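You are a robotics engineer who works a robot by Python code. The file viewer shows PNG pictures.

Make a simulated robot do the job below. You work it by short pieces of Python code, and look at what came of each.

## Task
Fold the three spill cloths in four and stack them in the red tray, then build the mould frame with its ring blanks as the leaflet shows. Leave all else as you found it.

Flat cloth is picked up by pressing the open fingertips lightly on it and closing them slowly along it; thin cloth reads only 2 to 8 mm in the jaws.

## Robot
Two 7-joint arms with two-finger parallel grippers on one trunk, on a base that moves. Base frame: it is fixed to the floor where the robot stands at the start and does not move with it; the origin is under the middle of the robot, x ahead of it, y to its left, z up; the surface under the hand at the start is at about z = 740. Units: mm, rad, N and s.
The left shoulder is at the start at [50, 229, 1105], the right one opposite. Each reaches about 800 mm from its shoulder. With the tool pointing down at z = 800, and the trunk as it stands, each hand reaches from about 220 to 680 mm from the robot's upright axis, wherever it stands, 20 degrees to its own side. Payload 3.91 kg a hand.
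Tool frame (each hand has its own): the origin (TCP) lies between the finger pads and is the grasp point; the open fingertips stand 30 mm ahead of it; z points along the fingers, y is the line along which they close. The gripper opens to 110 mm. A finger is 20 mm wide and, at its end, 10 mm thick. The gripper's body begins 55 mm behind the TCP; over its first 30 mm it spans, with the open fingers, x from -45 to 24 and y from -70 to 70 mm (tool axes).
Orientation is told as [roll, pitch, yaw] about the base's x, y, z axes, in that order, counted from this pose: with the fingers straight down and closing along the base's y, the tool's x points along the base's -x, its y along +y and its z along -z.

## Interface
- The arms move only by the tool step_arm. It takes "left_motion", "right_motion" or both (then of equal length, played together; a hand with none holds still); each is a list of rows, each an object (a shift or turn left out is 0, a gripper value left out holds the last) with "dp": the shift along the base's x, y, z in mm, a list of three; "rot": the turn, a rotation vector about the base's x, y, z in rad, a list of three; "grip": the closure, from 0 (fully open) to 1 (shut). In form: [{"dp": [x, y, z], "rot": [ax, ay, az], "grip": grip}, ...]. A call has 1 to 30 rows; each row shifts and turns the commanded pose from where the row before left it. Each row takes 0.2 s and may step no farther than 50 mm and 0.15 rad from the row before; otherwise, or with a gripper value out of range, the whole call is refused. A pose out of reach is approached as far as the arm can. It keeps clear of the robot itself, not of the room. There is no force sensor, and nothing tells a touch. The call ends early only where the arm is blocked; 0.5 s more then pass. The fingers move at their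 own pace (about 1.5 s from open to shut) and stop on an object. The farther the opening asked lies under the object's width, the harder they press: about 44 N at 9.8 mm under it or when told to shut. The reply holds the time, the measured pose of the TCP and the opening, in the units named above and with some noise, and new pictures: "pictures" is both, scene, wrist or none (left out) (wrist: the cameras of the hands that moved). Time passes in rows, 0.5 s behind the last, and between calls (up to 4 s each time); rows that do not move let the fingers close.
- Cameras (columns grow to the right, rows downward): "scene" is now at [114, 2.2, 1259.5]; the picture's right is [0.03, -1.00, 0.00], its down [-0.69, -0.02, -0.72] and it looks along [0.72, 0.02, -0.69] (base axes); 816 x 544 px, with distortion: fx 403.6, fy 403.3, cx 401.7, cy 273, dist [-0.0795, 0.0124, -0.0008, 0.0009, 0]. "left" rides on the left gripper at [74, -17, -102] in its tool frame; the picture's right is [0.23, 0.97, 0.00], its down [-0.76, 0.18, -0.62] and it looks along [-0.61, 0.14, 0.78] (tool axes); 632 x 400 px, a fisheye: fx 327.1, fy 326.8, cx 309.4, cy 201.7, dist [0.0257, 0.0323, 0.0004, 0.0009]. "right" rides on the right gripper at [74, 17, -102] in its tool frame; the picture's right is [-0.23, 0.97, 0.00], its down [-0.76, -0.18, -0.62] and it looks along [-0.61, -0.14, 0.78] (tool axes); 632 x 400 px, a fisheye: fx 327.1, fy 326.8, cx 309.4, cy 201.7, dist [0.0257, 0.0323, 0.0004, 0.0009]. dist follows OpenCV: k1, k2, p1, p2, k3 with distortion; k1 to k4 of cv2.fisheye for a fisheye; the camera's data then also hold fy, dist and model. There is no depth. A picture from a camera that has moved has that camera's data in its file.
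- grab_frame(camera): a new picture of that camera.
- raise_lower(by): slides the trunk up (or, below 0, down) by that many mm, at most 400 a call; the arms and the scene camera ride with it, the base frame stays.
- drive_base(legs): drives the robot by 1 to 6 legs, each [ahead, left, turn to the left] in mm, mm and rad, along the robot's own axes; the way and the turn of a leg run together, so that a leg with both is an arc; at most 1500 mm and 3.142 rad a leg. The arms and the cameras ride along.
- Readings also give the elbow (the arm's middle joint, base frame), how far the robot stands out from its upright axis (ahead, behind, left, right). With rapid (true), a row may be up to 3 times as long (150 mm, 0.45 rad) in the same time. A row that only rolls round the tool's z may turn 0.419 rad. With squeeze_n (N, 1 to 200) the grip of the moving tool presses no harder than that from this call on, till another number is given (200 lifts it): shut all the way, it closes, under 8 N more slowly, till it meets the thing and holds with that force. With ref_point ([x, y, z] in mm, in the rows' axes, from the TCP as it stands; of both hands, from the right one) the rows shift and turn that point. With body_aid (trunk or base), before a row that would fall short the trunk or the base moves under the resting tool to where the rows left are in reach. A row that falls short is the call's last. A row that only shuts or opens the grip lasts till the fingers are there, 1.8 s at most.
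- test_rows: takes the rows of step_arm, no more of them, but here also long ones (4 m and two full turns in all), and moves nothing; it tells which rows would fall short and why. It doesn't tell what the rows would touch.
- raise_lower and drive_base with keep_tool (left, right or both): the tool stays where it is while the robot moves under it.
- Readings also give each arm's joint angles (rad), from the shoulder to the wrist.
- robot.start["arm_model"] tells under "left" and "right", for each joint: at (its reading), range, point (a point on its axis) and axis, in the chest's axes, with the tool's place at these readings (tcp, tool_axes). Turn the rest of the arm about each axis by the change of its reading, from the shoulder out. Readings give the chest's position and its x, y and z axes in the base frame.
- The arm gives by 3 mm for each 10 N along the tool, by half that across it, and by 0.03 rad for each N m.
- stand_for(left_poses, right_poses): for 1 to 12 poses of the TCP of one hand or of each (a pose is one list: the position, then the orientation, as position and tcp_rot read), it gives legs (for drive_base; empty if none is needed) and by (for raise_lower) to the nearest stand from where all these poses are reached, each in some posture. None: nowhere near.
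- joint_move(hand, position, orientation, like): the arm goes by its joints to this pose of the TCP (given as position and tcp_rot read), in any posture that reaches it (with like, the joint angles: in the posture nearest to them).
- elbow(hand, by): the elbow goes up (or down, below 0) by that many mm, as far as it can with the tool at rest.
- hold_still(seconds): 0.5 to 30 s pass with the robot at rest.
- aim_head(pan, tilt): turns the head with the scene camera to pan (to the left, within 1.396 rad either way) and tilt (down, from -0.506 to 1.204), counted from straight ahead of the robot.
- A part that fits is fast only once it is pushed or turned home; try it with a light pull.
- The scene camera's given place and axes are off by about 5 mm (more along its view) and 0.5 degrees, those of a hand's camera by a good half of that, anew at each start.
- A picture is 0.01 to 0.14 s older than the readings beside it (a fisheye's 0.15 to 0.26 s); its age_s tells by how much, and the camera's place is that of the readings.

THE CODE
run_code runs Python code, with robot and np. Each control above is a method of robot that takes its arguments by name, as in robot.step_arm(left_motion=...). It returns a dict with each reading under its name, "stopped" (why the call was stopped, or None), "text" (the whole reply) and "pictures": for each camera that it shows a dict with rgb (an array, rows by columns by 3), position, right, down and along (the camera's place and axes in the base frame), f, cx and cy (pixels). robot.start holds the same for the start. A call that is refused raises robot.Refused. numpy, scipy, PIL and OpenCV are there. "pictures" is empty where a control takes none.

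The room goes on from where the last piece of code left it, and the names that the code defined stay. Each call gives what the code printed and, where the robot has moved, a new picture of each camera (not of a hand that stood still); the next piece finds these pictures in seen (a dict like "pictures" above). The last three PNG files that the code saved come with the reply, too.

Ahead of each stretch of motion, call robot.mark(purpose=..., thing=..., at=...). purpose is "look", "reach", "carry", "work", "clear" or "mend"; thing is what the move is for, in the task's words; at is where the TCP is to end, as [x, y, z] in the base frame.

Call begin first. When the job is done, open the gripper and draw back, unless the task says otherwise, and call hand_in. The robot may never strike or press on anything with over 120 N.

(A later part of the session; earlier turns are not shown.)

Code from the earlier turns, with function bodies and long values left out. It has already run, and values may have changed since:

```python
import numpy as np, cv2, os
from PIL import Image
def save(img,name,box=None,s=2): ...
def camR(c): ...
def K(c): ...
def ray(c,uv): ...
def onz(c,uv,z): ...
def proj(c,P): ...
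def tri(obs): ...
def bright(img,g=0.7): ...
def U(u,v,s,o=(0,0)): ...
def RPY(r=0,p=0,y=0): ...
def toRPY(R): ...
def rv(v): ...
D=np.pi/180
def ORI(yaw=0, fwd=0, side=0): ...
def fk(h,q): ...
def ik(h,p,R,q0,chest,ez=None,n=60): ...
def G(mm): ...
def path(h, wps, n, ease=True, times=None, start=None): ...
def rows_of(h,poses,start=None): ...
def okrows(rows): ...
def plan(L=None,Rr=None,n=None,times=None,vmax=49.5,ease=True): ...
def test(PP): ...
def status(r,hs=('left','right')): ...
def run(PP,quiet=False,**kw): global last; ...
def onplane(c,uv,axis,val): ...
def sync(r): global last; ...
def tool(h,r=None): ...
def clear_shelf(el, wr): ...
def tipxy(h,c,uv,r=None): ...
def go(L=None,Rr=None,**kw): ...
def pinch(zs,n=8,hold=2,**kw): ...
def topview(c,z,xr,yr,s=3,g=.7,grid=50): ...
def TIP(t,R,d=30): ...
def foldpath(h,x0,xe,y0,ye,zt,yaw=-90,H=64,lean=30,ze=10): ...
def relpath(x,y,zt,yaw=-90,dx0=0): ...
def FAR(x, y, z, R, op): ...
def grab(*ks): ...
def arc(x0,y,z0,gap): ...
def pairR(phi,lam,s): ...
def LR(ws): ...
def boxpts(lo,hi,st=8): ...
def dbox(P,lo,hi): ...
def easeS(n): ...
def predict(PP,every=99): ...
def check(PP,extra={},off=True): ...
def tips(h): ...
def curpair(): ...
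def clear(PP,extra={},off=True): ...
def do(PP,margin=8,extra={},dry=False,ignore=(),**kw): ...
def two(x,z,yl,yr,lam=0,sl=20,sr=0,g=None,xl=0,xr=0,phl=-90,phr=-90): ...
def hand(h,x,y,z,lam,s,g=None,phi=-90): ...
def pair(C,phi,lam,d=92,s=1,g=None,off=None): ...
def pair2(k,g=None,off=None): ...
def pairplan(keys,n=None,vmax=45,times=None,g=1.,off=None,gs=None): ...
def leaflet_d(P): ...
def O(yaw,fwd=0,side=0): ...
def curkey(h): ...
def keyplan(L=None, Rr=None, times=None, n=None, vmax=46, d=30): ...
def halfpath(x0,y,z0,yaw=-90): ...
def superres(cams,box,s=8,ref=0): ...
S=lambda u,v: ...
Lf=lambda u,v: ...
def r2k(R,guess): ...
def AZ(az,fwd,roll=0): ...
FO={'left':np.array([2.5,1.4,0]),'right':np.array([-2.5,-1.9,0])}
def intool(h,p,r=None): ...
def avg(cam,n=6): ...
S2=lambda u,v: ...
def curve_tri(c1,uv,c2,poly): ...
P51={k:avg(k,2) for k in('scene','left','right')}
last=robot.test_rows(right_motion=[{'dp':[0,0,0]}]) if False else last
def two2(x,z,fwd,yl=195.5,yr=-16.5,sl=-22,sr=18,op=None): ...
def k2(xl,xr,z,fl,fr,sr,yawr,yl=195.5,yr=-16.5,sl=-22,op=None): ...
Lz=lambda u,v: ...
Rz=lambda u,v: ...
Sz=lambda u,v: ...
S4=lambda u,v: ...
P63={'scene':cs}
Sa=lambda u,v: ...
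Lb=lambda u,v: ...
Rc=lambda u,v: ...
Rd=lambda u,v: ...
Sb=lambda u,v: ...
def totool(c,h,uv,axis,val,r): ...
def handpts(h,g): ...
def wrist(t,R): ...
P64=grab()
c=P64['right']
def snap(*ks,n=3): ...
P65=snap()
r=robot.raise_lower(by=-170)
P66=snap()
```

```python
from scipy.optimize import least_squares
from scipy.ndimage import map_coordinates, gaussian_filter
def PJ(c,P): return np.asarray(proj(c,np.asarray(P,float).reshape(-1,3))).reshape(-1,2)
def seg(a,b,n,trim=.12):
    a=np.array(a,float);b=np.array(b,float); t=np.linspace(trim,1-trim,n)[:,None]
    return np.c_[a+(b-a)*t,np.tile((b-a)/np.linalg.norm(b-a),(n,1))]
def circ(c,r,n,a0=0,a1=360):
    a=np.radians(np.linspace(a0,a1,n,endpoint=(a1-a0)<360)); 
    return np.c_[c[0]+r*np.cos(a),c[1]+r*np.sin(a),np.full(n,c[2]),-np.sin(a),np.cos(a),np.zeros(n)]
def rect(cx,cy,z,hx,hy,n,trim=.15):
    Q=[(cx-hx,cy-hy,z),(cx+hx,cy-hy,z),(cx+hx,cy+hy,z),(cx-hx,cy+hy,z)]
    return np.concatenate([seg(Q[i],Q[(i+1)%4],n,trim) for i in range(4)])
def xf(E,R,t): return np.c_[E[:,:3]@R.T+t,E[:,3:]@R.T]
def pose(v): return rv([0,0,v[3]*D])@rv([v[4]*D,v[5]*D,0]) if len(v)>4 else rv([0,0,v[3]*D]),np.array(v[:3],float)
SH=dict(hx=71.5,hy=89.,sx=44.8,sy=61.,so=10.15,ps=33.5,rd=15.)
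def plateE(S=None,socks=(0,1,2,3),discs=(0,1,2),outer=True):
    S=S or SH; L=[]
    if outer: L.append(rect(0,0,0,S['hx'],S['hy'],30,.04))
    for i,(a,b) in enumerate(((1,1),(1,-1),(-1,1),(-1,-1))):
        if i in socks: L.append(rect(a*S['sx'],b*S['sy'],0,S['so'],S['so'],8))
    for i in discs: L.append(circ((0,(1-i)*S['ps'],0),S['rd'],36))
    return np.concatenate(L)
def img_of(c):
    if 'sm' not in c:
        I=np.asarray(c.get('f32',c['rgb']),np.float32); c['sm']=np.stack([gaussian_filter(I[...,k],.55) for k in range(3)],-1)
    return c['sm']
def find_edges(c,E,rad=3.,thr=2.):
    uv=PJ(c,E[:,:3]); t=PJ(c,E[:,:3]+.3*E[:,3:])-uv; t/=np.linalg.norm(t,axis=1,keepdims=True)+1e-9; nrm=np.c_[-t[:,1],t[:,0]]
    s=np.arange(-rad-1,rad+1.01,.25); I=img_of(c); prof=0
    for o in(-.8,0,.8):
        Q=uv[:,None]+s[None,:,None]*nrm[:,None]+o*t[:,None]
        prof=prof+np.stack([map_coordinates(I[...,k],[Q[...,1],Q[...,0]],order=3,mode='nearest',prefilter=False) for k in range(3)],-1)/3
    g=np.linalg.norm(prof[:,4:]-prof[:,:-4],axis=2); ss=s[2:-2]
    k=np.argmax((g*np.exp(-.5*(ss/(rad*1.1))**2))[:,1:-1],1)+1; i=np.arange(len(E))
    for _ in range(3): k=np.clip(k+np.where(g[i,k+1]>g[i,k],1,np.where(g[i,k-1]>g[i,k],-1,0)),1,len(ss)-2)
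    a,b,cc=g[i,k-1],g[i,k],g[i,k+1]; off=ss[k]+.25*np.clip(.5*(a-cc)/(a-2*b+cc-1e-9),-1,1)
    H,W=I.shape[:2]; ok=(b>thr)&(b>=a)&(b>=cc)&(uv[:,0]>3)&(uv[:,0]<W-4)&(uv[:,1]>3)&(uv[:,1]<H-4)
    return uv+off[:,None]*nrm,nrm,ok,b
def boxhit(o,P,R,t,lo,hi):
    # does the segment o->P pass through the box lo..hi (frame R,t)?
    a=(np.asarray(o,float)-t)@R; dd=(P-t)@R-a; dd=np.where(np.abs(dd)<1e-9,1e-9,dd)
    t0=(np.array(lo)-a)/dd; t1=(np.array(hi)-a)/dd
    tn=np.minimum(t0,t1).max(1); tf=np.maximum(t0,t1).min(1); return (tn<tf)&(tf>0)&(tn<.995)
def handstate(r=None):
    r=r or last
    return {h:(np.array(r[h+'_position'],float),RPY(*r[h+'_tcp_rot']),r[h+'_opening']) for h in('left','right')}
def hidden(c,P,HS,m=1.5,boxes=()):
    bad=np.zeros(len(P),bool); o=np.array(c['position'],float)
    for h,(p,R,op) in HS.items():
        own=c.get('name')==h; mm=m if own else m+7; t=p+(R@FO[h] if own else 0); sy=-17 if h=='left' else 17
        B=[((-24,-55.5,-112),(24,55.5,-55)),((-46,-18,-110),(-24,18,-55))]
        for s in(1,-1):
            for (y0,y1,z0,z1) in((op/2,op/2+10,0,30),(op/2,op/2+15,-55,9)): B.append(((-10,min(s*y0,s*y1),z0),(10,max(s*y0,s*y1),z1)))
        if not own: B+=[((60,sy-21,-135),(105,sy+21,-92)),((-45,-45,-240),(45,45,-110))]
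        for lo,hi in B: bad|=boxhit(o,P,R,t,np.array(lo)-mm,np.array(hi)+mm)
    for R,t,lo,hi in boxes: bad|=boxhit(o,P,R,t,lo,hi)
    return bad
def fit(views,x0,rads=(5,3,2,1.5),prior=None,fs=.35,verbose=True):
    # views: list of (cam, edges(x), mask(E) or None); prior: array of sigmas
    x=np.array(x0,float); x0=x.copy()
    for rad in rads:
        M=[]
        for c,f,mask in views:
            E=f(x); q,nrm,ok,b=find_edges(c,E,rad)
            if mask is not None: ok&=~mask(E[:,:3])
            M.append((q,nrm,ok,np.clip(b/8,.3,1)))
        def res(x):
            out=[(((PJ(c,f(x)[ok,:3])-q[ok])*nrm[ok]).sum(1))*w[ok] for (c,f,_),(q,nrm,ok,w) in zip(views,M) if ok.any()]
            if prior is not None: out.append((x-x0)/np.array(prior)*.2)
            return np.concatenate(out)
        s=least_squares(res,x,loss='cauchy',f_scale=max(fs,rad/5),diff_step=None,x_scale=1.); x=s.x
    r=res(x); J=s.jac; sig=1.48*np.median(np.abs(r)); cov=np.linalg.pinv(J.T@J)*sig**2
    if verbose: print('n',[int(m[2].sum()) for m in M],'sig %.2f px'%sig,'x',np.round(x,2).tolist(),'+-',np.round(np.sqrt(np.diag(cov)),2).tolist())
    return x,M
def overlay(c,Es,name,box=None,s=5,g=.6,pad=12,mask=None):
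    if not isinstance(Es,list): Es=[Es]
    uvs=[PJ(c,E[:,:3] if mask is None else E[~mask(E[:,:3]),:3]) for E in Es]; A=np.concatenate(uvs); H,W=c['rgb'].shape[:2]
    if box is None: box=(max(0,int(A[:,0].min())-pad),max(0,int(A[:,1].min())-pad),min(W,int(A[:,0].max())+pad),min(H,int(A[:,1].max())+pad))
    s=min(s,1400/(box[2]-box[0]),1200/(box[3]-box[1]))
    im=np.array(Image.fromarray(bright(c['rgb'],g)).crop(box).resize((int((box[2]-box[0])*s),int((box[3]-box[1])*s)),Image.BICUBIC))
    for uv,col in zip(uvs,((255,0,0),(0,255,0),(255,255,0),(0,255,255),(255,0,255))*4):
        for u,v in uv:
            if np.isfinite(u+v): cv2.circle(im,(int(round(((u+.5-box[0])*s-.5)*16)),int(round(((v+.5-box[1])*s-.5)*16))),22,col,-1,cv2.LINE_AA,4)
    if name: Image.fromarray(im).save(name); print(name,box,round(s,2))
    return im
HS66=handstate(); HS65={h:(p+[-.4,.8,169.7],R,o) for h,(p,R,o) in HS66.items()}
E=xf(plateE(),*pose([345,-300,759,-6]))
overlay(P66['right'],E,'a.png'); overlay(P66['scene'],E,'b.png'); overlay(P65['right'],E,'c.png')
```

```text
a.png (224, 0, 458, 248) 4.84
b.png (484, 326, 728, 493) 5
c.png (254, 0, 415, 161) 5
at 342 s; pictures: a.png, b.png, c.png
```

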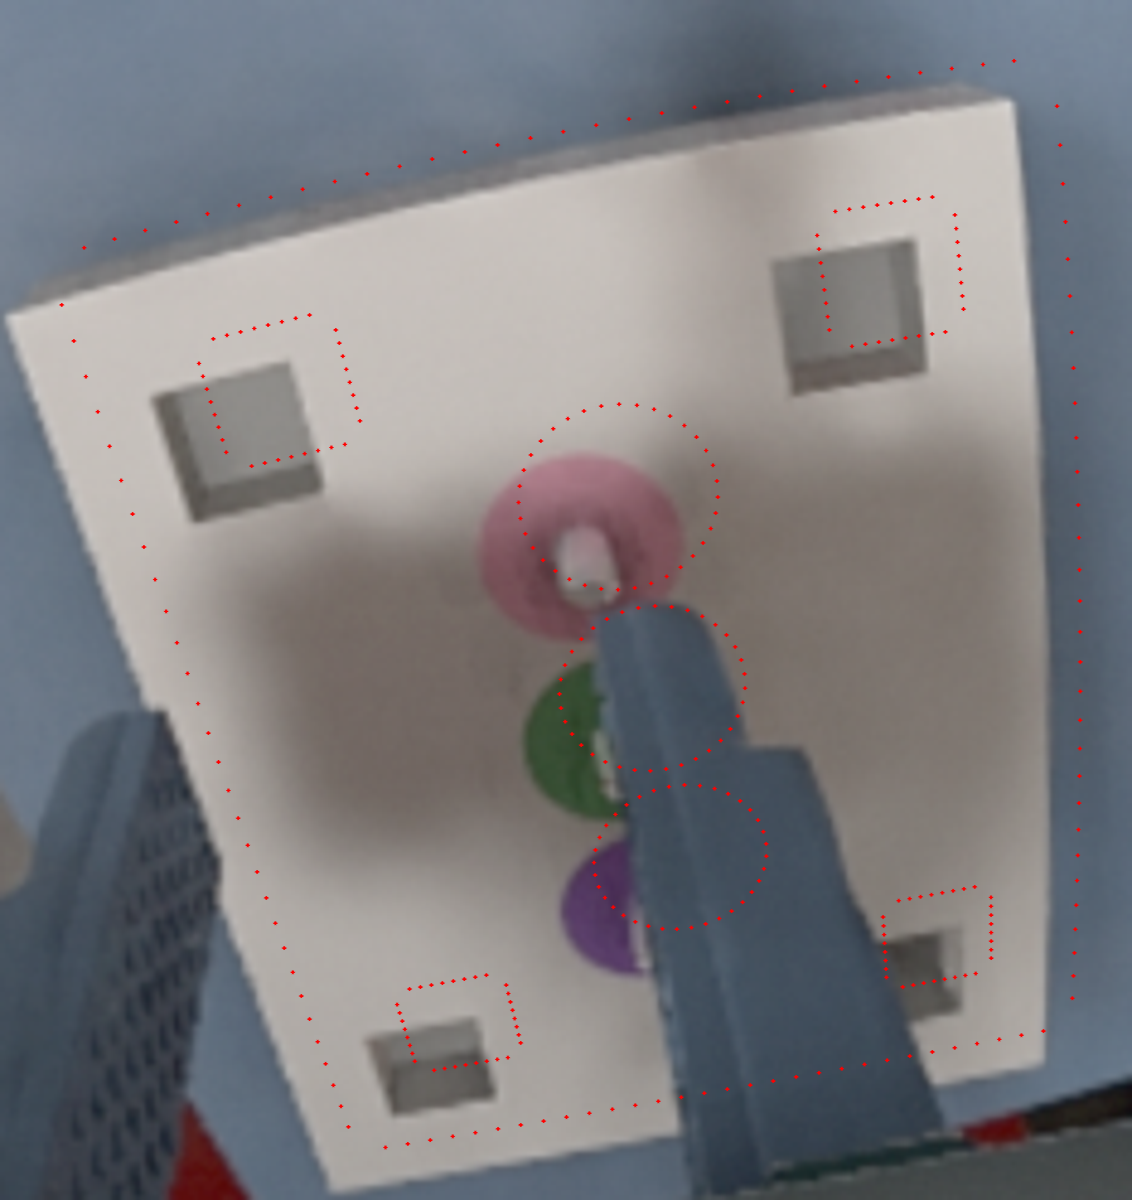

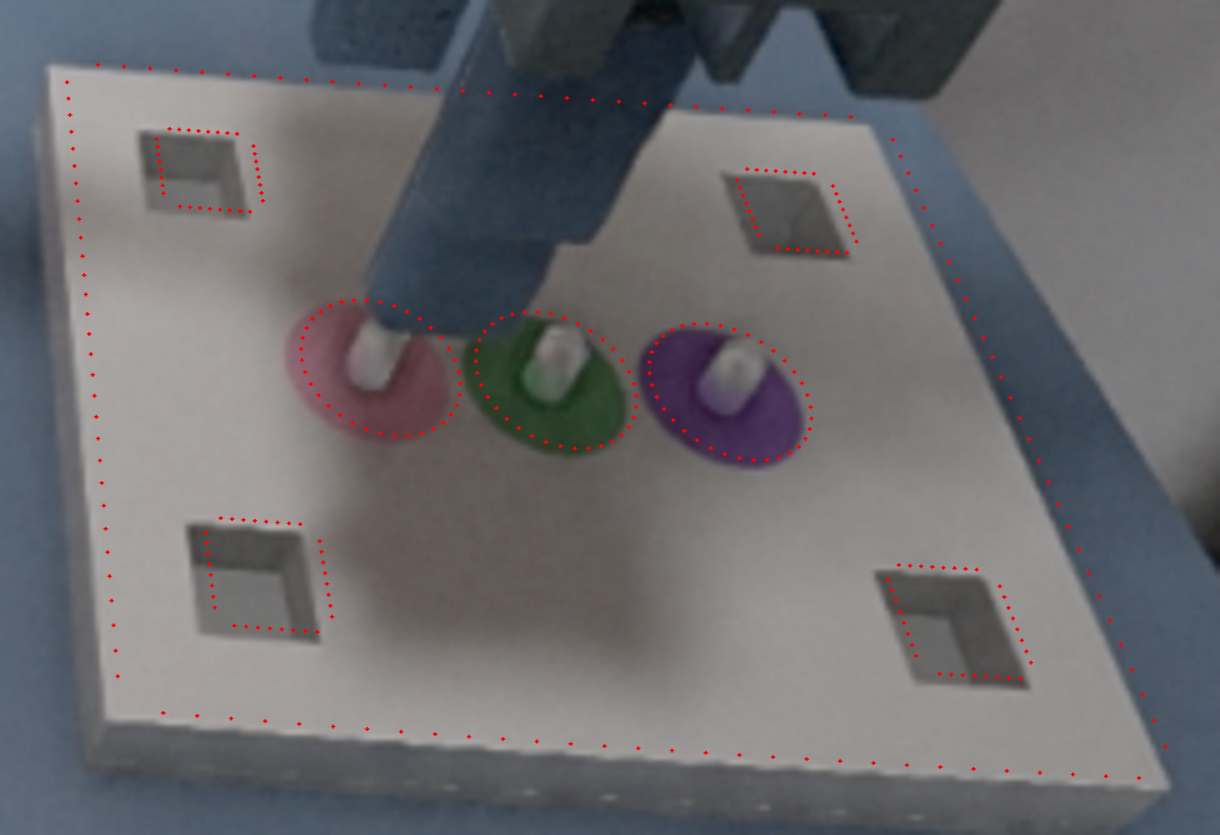

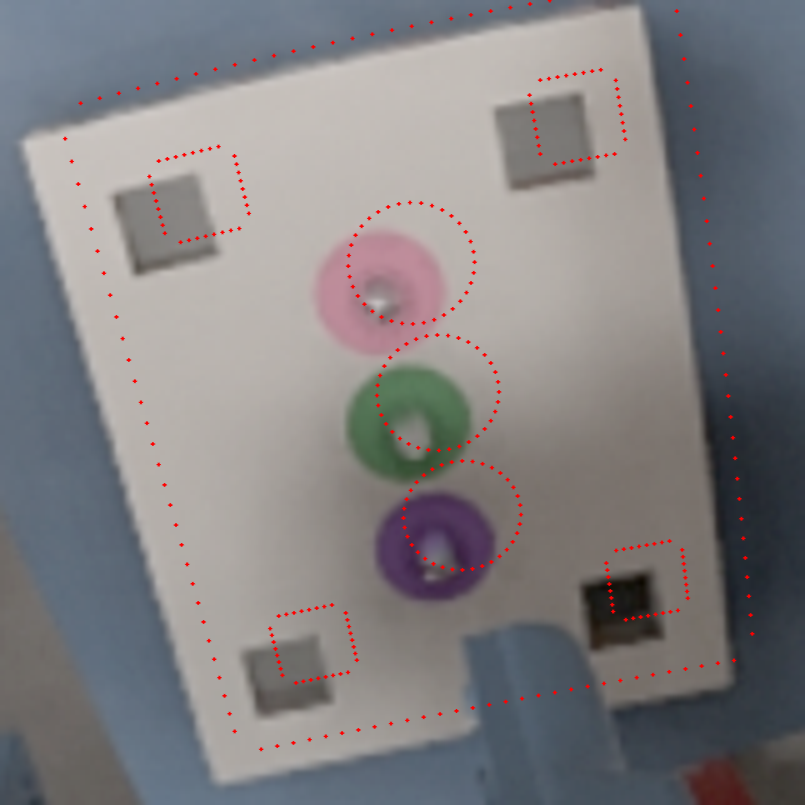

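```python
def pinboxes(v,h=17,r=5.5):
    R,t=pose(v); return [(R,t,(-r,(1-i)*SH['ps']-r,0.3),(r,(1-i)*SH['ps']+r,h)) for i in range(3)]
def mk(c,HS,v,extra=()): return lambda P: hidden(c,P,HS,boxes=pinboxes(v)+list(extra))
VV=[(P66['right'],HS66,[338,-309,759,-6,0,0]),(P65['right'],HS65,[337,-309,759,-6,0,0]),(P66['scene'],HS66,[344,-297,759,-6,0,0]),(P65['scene'],HS65,[344,-297,759,-6,0,0])]
X=[]
for c,HS,v in VV:
    x,_=fit([(c,lambda x:xf(plateE(),*pose(x)),mk(c,HS,v))],v,prior=[9,9,9,3,1,1]); X.append(x)
keys=['hx','hy','sx','so','ps','rd']
def Sof(x): return {**SH,**dict(zip(keys,x[:6]))}
views=[(c,(lambda x,i=i:xf(plateE(Sof(x)),*pose(x[6+6*i:12+6*i]))),mk(c,HS,X[i])) for i,(c,HS,_) in enumerate(VV)]
x,M=fit(views,np.r_[[SH[k] for k in keys],np.concatenate(X)],rads=(2,1.5),verbose=False)
print(dict(zip(keys,np.round(x[:6],2))))
for i in range(4): print(np.round(x[6+6*i:12+6*i],2).tolist(),'cam',np.round(VV[i][0]['position'],1).tolist())
for a,b in((0,1),(2,3)):
    d1=x[6+6*a:9+6*a]-VV[a][0]['position']; d2=x[6+6*b:9+6*b]-VV[b][0]['position']; tr=VV[b][0]['position']-VV[a][0]['position']
    print('seen',np.round(d1-d2,2).tolist(),'told',np.round(tr,2).tolist(),'scale',np.linalg.norm(tr)/np.linalg.norm(d1-d2))
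overlay(VV[0][0],views[0][1](x),'a.png',mask=views[0][2]); overlay(VV[2][0],views[2][1](x),'b.png',mask=views[2][2])
```

```text
n [263] sig 0.30 px x [337.55, -304.52, 762.88, -5.69, -0.38, 0.3] +- [0.04, 0.05, 0.1, 0.03, 0.07, 0.11]
n [323] sig 0.21 px x [335.93, -303.12, 765.56, -5.68, -0.61, -0.01] +- [0.03, 0.05, 0.16, 0.03, 0.1, 0.15]
n [250] sig 0.27 px x [341.83, -295.35, 761.94, -5.65, 0.66, 0.6] +- [0.13, 0.11, 0.21, 0.05, 0.07, 0.08]
n [322] sig 0.21 px x [341.35, -292.83, 764.19, -5.64, 0.54, 0.57] +- [0.11, 0.09, 0.26, 0.03, 0.08, 0.07]
{'hx': np.float64(70.67), 'hy': np.float64(88.48), 'sx': np.float64(44.22), 'so': np.float64(10.23), 'ps': np.float64(33.46), 'rd': np.float64(15.08)}
[337.6, -303.5, 765.08, -5.73, 0.1, 0.17] cam [348.5, -175.6, 982.3]
[336.02, -302.11, 769.16, -5.73, 0.38, 0.13] cam [348.1, -175.0, 1152.1]
[340.56, -294.36, 763.94, -5.5, 0.84, 0.09] cam [136.1, -115.9, 1095.1]
[340.15, -291.89, 767.04, -5.47, 0.9, -0.06] cam [135.8, -115.2, 1265.1]
seen [1.18, -0.79, 165.72] told [-0.4, 0.6, 169.8] scale 1.0245864672944247
seen [0.11, -1.77, 166.9] told [-0.3, 0.7, 170.0] scale 1.0185384027120907
a.png (215, 9, 452, 257) 4.84
b.png (481, 327, 726, 494) 5
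at 342 s; pictures: a.png, b.png
```

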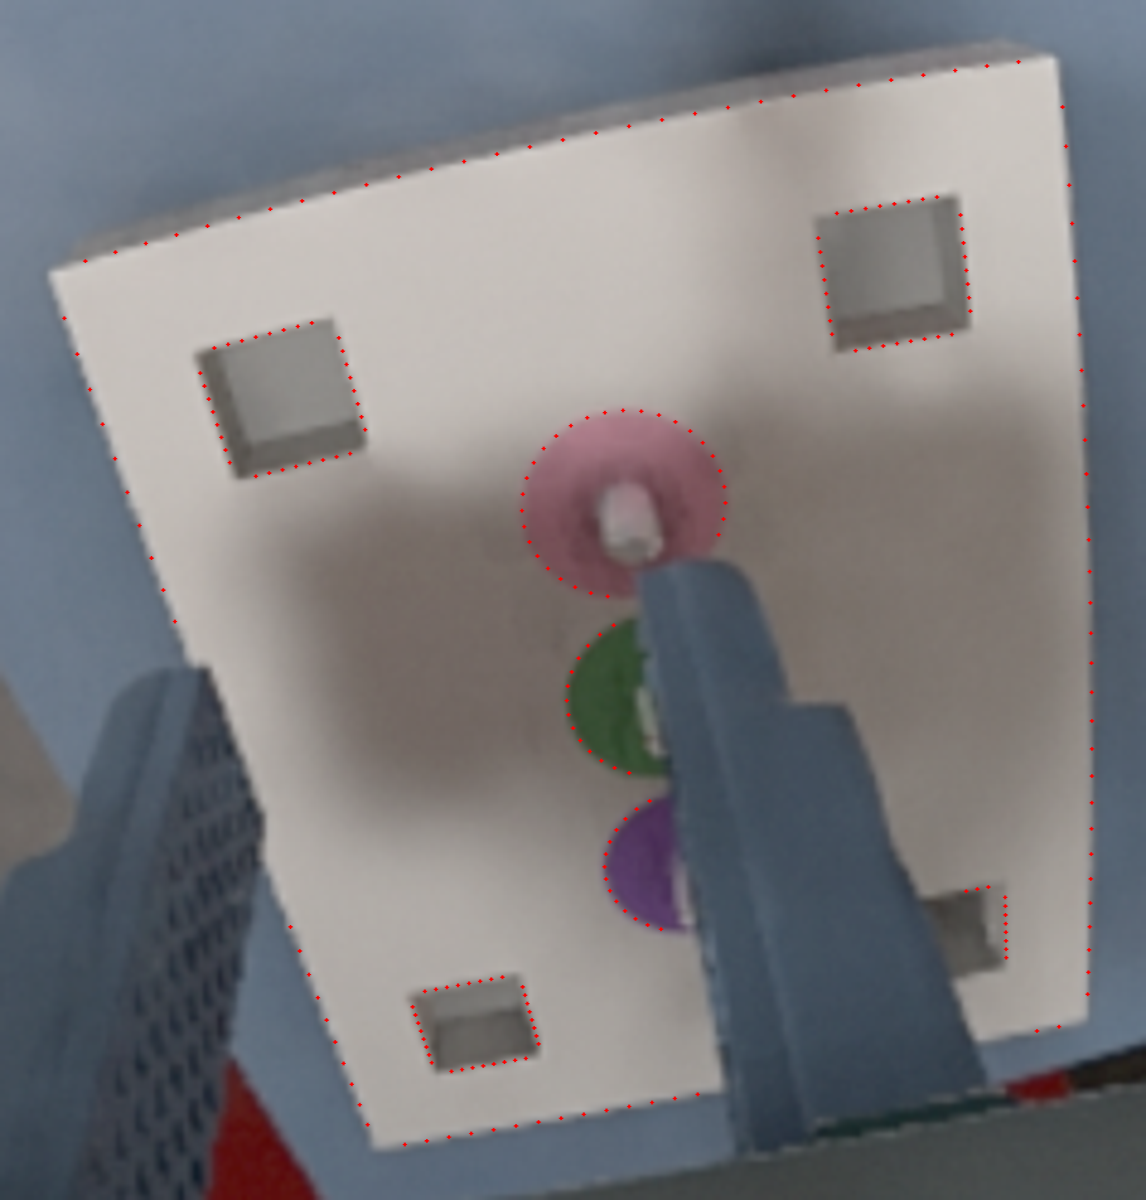

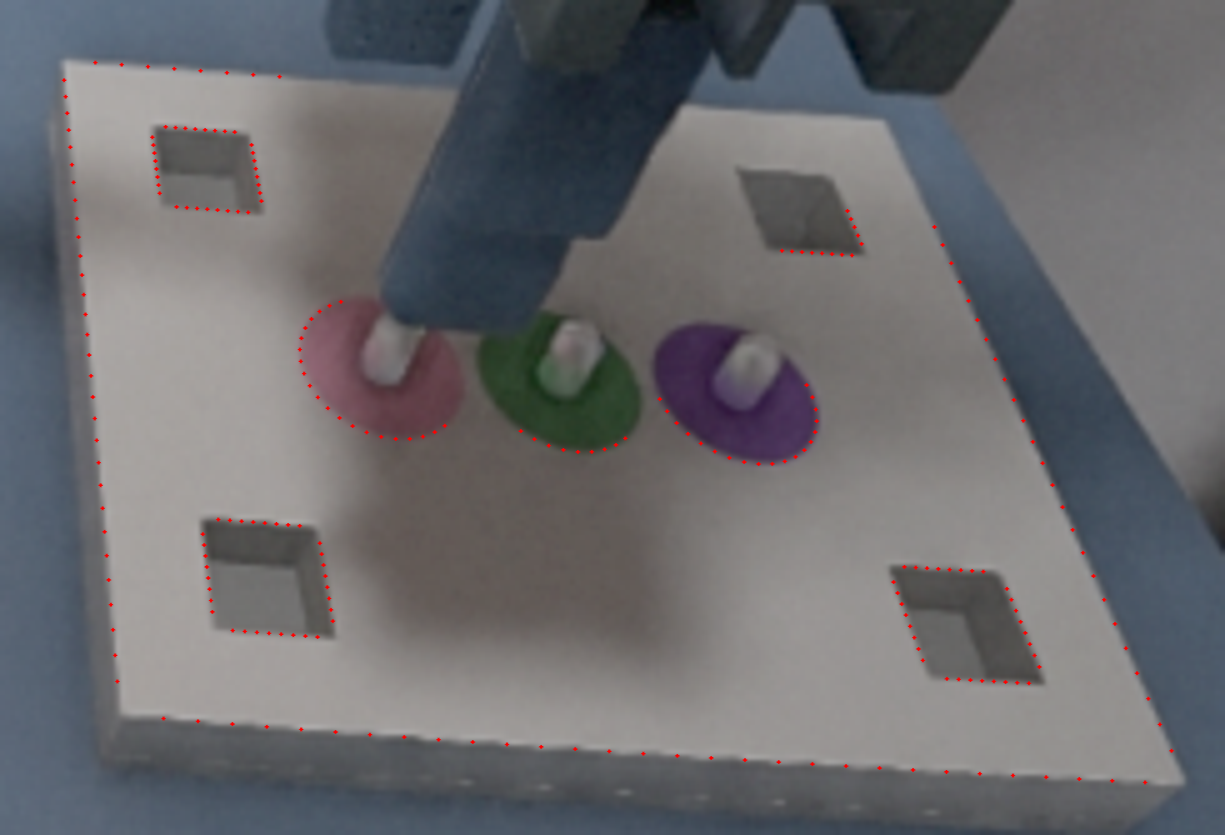

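```python
GAM=1.0
def img_of(c):
    key='sm%.1f'%GAM
    if key not in c:
        I=np.asarray(c.get('f32',c['rgb']),np.float32); I=np.maximum(I,0)
        I=(I/100)**GAM*100/GAM; c[key]=np.stack([gaussian_filter(I[...,k],.55) for k in range(3)],-1)
    return c[key]
for GAM in(1.,1.6,2.2):
    x,M=fit(views,x,rads=(1.5,1.5),verbose=False); sc=[]
    for a,b in((0,1),(2,3)):
        d1=x[6+6*a:9+6*a]-VV[a][0]['position']; d2=x[6+6*b:9+6*b]-VV[b][0]['position']; tr=VV[b][0]['position']-VV[a][0]['position']
        sc.append(np.linalg.norm(tr)/np.linalg.norm(d1-d2))
    rs=[np.median(np.abs(((PJ(c,f(x)[ok,:3])-q[ok])*n_[ok]).sum(1)))*1.48 for (c,f,_),(q,n_,ok,w) in zip(views,M)]
    print(GAM,np.round(sc,4).tolist(),np.round(x[:6]*np.mean(sc),2).tolist(),round(61*np.mean(sc),2),np.round(rs,3).tolist(),[np.round(x[9+6*i:12+6*i],2).tolist() for i in range(4)])
```

```text
1.0 [1.0246, 1.0185] [72.19, 90.39, 45.17, 10.45, 34.18, 15.41] 62.32 [0.187, 0.124, 0.133, 0.142] [[-5.73, 0.1, 0.17], [-5.73, 0.38, 0.13], [-5.5, 0.84, 0.09], [-5.47, 0.9, -0.06]]
1.6 [1.0228, 1.0183] [72.04, 90.22, 45.15, 10.55, 34.15, 15.49] 62.25 [0.187, 0.116, 0.13, 0.124] [[-5.73, 0.1, 0.15], [-5.73, 0.33, 0.23], [-5.5, 0.84, 0.11], [-5.47, 0.93, 0.0]]
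2.2 [1.0215, 1.0176] [71.89, 90.06, 45.11, 10.62, 34.09, 15.56] 62.19 [0.182, 0.134, 0.152, 0.113] [[-5.72, 0.1, 0.13], [-5.73, 0.26, 0.26], [-5.5, 0.85, 0.12], [-5.48, 0.92, 0.03]]
at 342 s; pictures: none, as the robot has not moved
```

```python
GAM=2.0
SH=dict(hx=71.9,hy=90.,sx=45.05,sy=62.1,so=10.6,ps=34.04,rd=15.52)
def fitplate(c,HS,v,extra=(),prior=(9,9,9,3,.4,.4),rads=(4,2,1.5),verbose=True,**kw):
    return fit([(c,lambda x:xf(plateE(**kw),*pose(x)),mk(c,HS,v,extra))],v,prior=prior,rads=rads,verbose=verbose)[0]
PR66=fitplate(P66['right'],HS66,[337.5,-306,761,-5.7,0,0]); PS66=fitplate(P66['scene'],HS66,[344.5,-298,757.5,-5.5,.8,0])
def ringE(c,ctr,Ro,H,Ri,parts='tbh',R=np.eye(3)):
    # ctr: centre of the bottom face
    o=R.T@(np.array(c['position'])-ctr); az=np.degrees(np.arctan2(o[1],o[0])); L=[]
    if 't' in parts: L.append(circ((0,0,H),Ro,28,az+85,az+275))
    if 'n' in parts: L.append(circ((0,0,H),Ro,16,az-70,az+70))
    if 'b' in parts: L.append(circ((0,0,0),Ro,24,az-70,az+70))
    if 'h' in parts: L.append(circ((0,0,H),Ri,16))
    return xf(np.concatenate(L),R,np.array(ctr,float))
c=P66['right']; print(onz(c,(531,43),752.5),onz(P65['right'],(451,13),752.5))
g0=onz(c,(531,43),752.5); g0[2]=740.5
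az0=None
def f1(x): return ringE(c,np.array([x[0],x[1],740.5]),x[2],x[3],x[4],'tnbh')
x,_=fit([(c,f1,None)],[g0[0],g0[1],12.5,12,4.3],rads=(2.5,1.5,1.2),prior=[9,9,3,3,2])
overlay(c,f1(x),'a.png',s=16,pad=6)
c=P66['scene']; RS={}
for nm,uv in(('green',(508.5,295)),('pink',(374,261)),('purple',(406.5,239.5))):
    g0=onz(c,uv,749.5); f2=lambda y:ringE(c,np.array([y[0],y[1],737.5]),y[2],y[3],x[4],'tb')
    y,_=fit([(c,f2,None)],[g0[0],g0[1],x[2],x[3]],rads=(2,1.5),prior=[9,9,3,3]); RS[nm]=y
overlay(c,[ringE(c,np.array([y[0],y[1],737.5]),y[2],y[3],x[4]) for y in RS.values()],'b.png',s=8,box=(300,210,530,320))
```

```text
n [260] sig 0.17 px x [337.37, -305.9, 760.93, -5.72, 0.07, 0.14] +- [0.02, 0.02, 0.05, 0.01, 0.03, 0.06]
n [251] sig 0.14 px x [344.32, -297.64, 757.82, -5.51, 0.83, 0.14] +- [0.05, 0.05, 0.09, 0.02, 0.03, 0.03]
[ 497.4 -257.5  752.5] [ 497.8 -257.4  752.5]
n [84] sig 0.09 px x [498.15, -258.49, 12.09, 10.59, 4.41] +- [0.03, 0.02, 0.02, 0.05, 0.02]
a.png (504, 19, 549, 64) 16
n [52] sig 0.05 px x [503.91, -249.45, 12.03, 11.24] +- [0.05, 0.03, 0.04, 0.1]
n [47] sig 0.06 px x [574.31, -76.1, 12.13, 9.97] +- [0.06, 0.02, 0.03, 0.08]
n [30] sig 0.08 px x [624.41, -120.82, 12.24, 12.6] +- [0.86, 0.09, 0.12, 0.64]
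b.png (300, 210, 530, 320) 6.09
at 342 s; pictures: a.png, b.png
```

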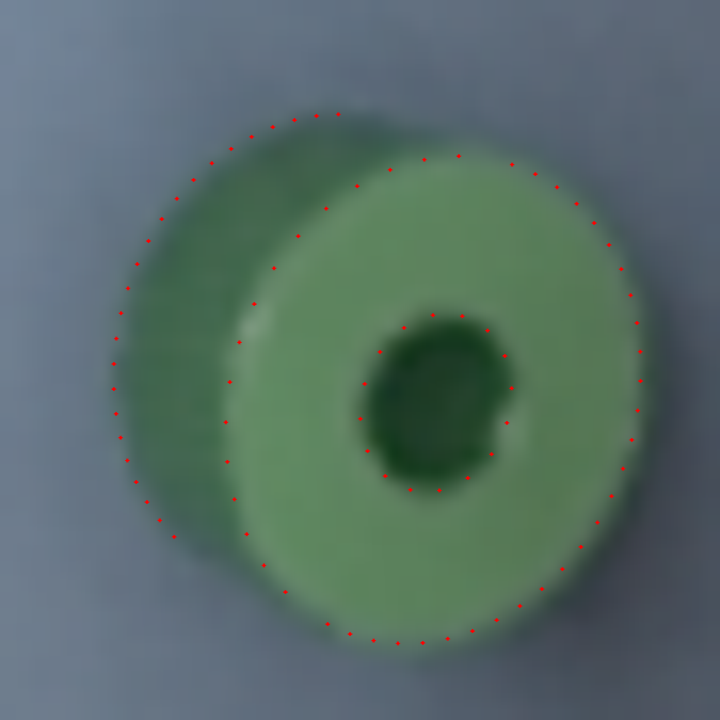

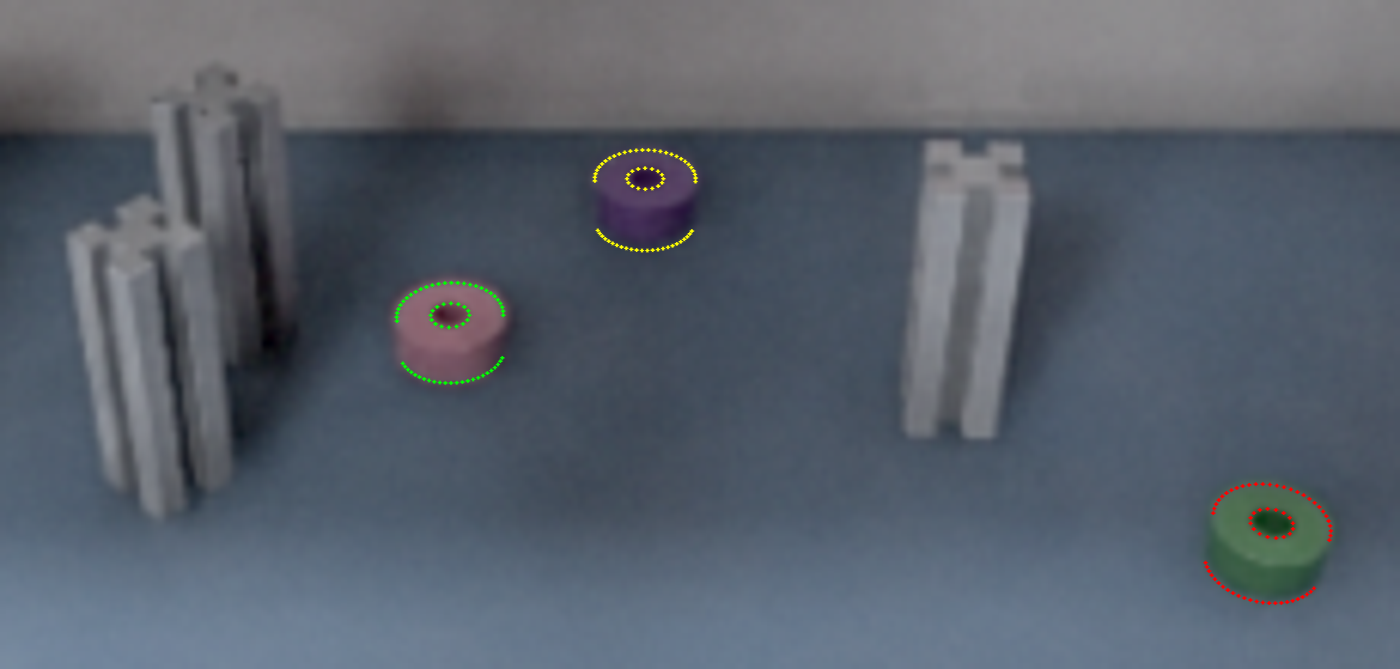

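```python
OFF={'left':np.array([3.,-3,1.]),'right':np.array([-5.,-9,1.5])}
PARTS={'postA':((512,-30,738),(541,0,803)),'postB':((577,-41,738),(606,-11,803)),'postC':((537,-194,738),(561,-170,803)),'postD':((613,332,738),(640,358,803)),'rack':((520,48,738),(635,300,803))}
def plateboxes(top=779): return {'plate':((266,-392,738),(424,-200,760)),'pins':((336,-338,738),(353,-258,top))}
def told(h,p,R): return np.array(p,float)-R@FO[h]
Rg=O(-96); tg=told('right',[498.15,-258.5,742.7],Rg); print(tg)
PP=keyplan(Rr=[(365,-249,806,-96,8,0,40),(440,-253,778,-96,6,0,38),(tg[0]-4,tg[1],765,-96,.5,0,38)],times=[1,2,3],vmax=30)
robot.mark(purpose='reach',thing='green ring blank',at=TIP(tg,Rg).tolist())
do(PP,extra={**PARTS,**plateboxes()}); predict(PP)
P67=snap('right'); c=P67['right']; HS=handstate()
f1=lambda x: ringE(c,np.array([x[0],x[1],x[2]]),12.,10.3,4.45,'tnbh')
x,_=fit([(c,f1,lambda P:hidden(c,P,HS))],[498.15,-258.5,740.7],rads=(5,2.5,1.5,1.2),prior=[9,9,3])
overlay(c,f1(x),'a.png',s=10,pad=25,mask=lambda P:hidden(c,P,HS))
```

```text
[ 500.3 -256.2  742.7]
{'right shelf': (17, 3), 'right plate': (16, 4), 'right pins': (18, 2), 'right zmin': (763, 6), 'right forearm': (24, 3)}
7 rows: every row is in reach
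right p [ 495.8 -256.1  794.3] err [-0.2  0.1 -0.7] rerr(deg) [-0.   0.1 -0.1] open 38.2 elbow [329.1, -506.0, 994.1] q [1.806, 0.613, -1.731, 1.681, -1.389, 1.525, -0.414]
chest [18.8, -116.1, 935.0] stopped None t 344.0
right 6 [ 496.  -256.2  795. ] e0 elb [ 327.8 -506.4  993.7] wr [ 494.4 -256.2  985. ] shelf 35 [1.81, 0.61, -1.73, 1.68, -1.39, 1.53, -0.42]
right forearm-shelf room 24
n [4] sig 0.05 px x [496.72, -259.89, 740.63] +- [0.23, 0.31, 0.7]
a.png (263, 87, 361, 187) 10
at 344 s; pictures: scene, right, a.png
```

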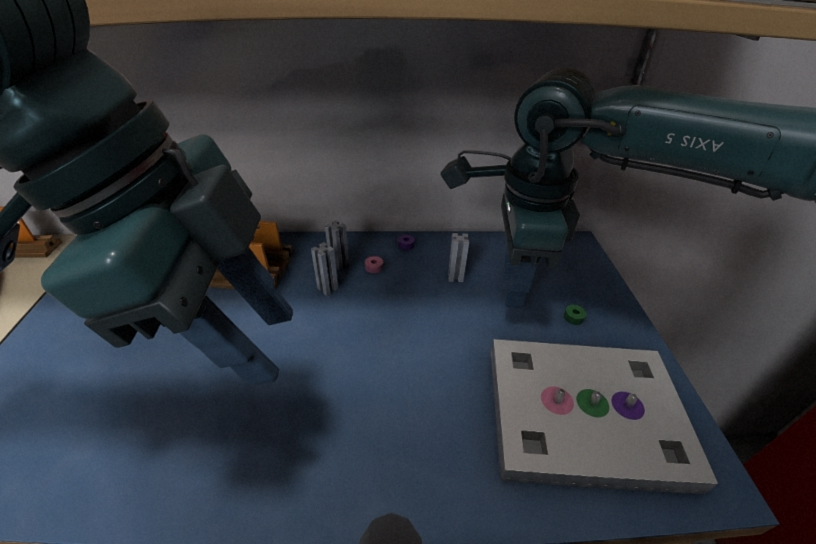

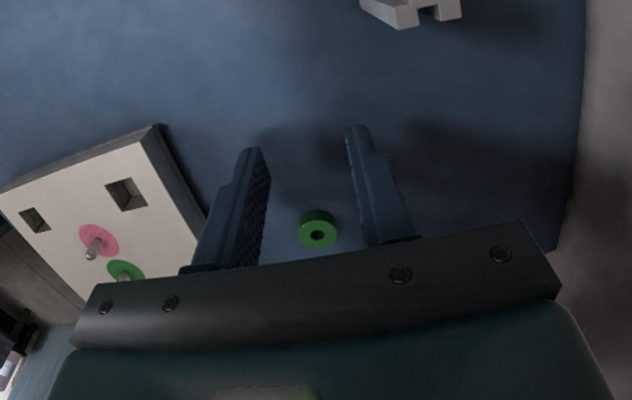

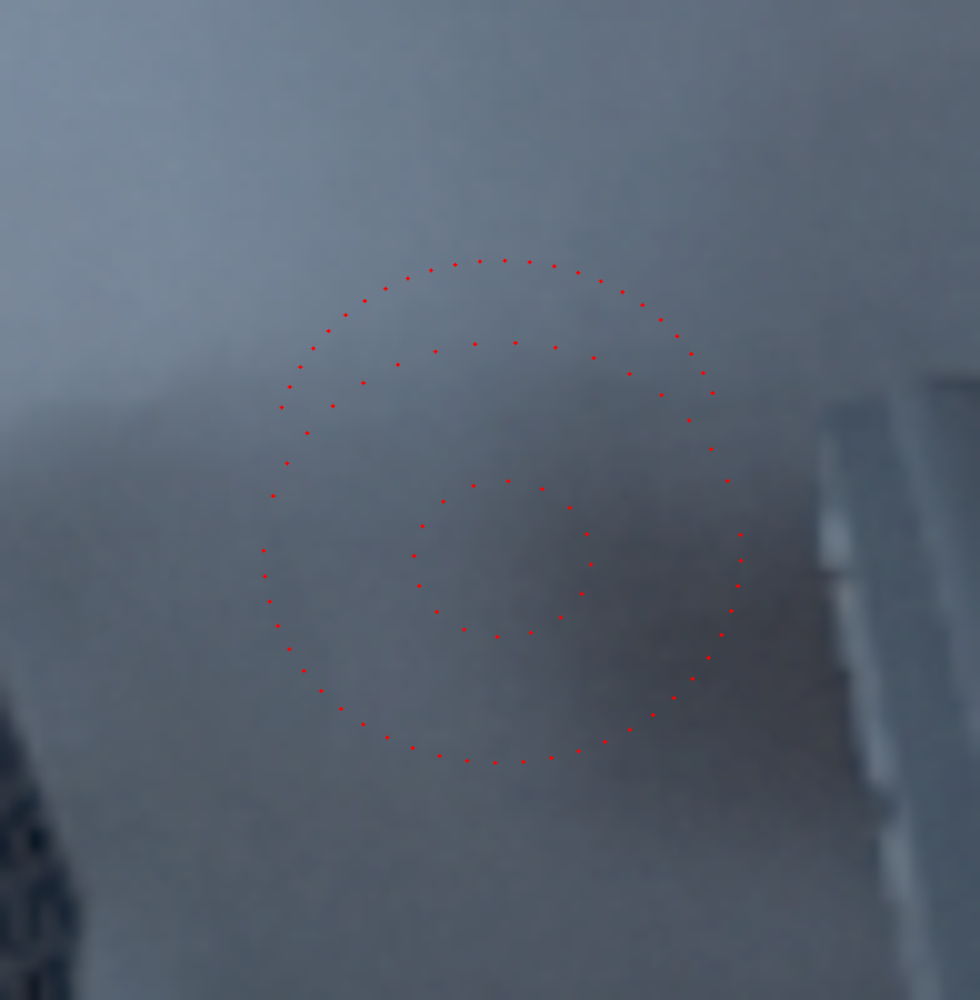

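```python
P67=snap(); c=P67['right']; HS=handstate()
g0=onz(c,(317.5,235.5),751); print(g0)
x,_=fit([(c,f1,lambda P:hidden(c,P,HS))],[g0[0],g0[1],740.7],rads=(3,1.5,1.2),prior=[9,9,3]); xg=x
overlay(c,f1(x),'a.png',s=10,pad=25,mask=lambda P:hidden(c,P,HS))
print('plate');fitplate(P67['scene'],HS,PS66); print(np.round(PS66,2))
fitplate(c,HS,PR66)
dif=np.abs(P67['scene']['f32']-P66['scene']['f32']).max(2); Image.fromarray(np.clip(dif*6,0,255).astype(np.uint8)).resize((1224,816)).save('b.png')
```

```text
[ 478.5 -322.1  751. ]
n [71] sig 0.17 px x [478.65, -320.25, 741.72] +- [0.08, 0.26, 0.3]
a.png (272, 183, 361, 270) 10
plate
n [338] sig 0.14 px x [344.27, -297.63, 757.9, -5.5, 0.91, 0.19] +- [0.05, 0.04, 0.09, 0.02, 0.03, 0.03]
[ 344.3 -297.6  757.8   -5.5    0.8    0.1]
n [165] sig 0.15 px x [337.52, -304.71, 762.05, -5.73, -0.06, 0.1] +- [0.11, 0.04, 0.08, 0.02, 0.05, 0.03]
at 344 s; pictures: a.png, b.png
```

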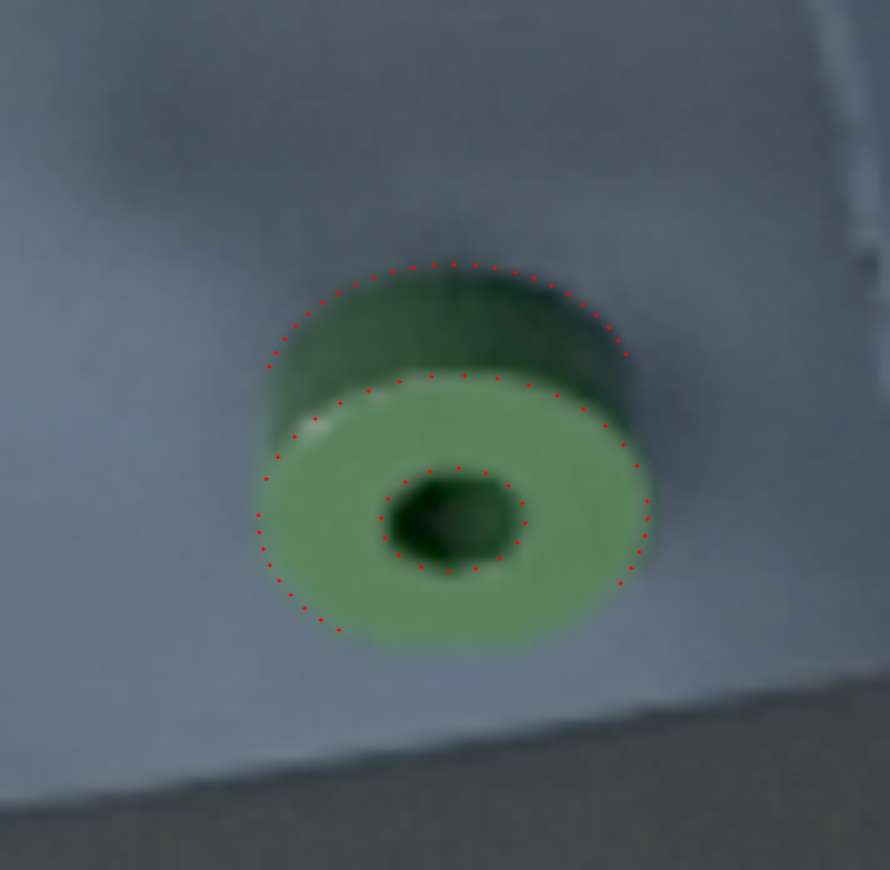

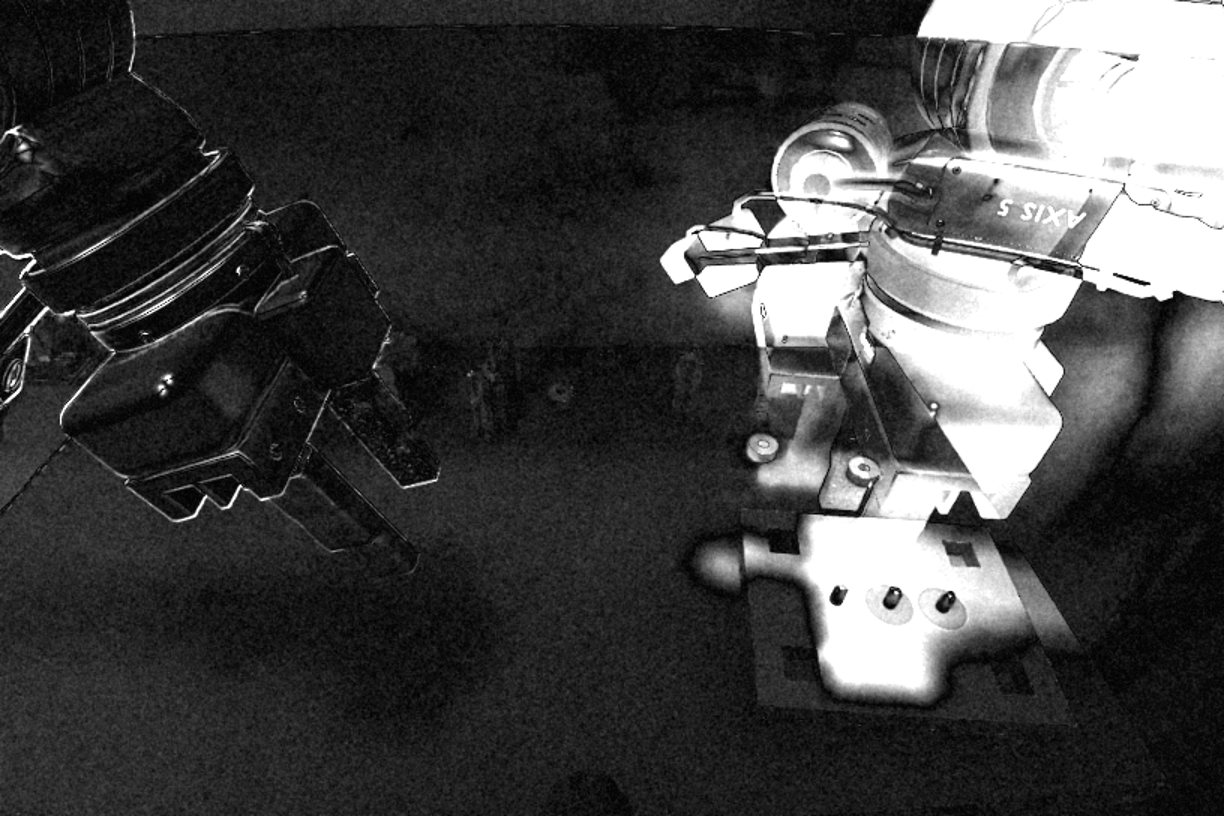

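```python
tg=told('right',[478.6,-320.4,743.6],Rg); print(tg)
PP=keyplan(Rr=[(tg[0]+1.5,tg[1]+5,762,-96,0,0,38),(tg[0],tg[1],754,-96,0,0,38),(*tg,-96,0,0,38)],times=[2.4,3.2,4.4],n=7)
robot.mark(purpose='reach',thing='green ring blank',at=TIP(tg,Rg).tolist())
do(PP,extra={**PARTS,**plateboxes()})
P68=snap('right'); c=P68['right']; HS=handstate()
x,_=fit([(c,f1,lambda P:hidden(c,P,HS))],xg,rads=(4,2,1.5,1.2),prior=[9,9,3])
print(intool('right',x))
overlay(c,f1(x),'a.png',s=10,pad=25,mask=lambda P:hidden(c,P,HS))
```

```text
[ 480.8 -318.1  743.6]
{'right shelf': (33, 0), 'right plate': (27, 6), 'right zmin': (742, 6), 'right forearm': (36, 0)}
7 rows: every row is in reach
right p [ 480.  -318.3  772.9] err [-0.8 -0.2 -0.7] rerr(deg) [ 0.   0.  -0.1] open 38.2 elbow [295.0, -554.0, 981.9] q [1.792, 0.805, -1.772, 1.794, -1.429, 1.499, -0.492]
chest [18.9, -116.2, 935.2] stopped None t 345.9
n [7] sig 0.05 px x [478.59, -320.29, 741.28] +- [0.2, 0.36, 0.74]
[ 0.4  0.7 31.6]
a.png (255, 104, 359, 210) 10
at 346 s; pictures: scene, right, a.png
```

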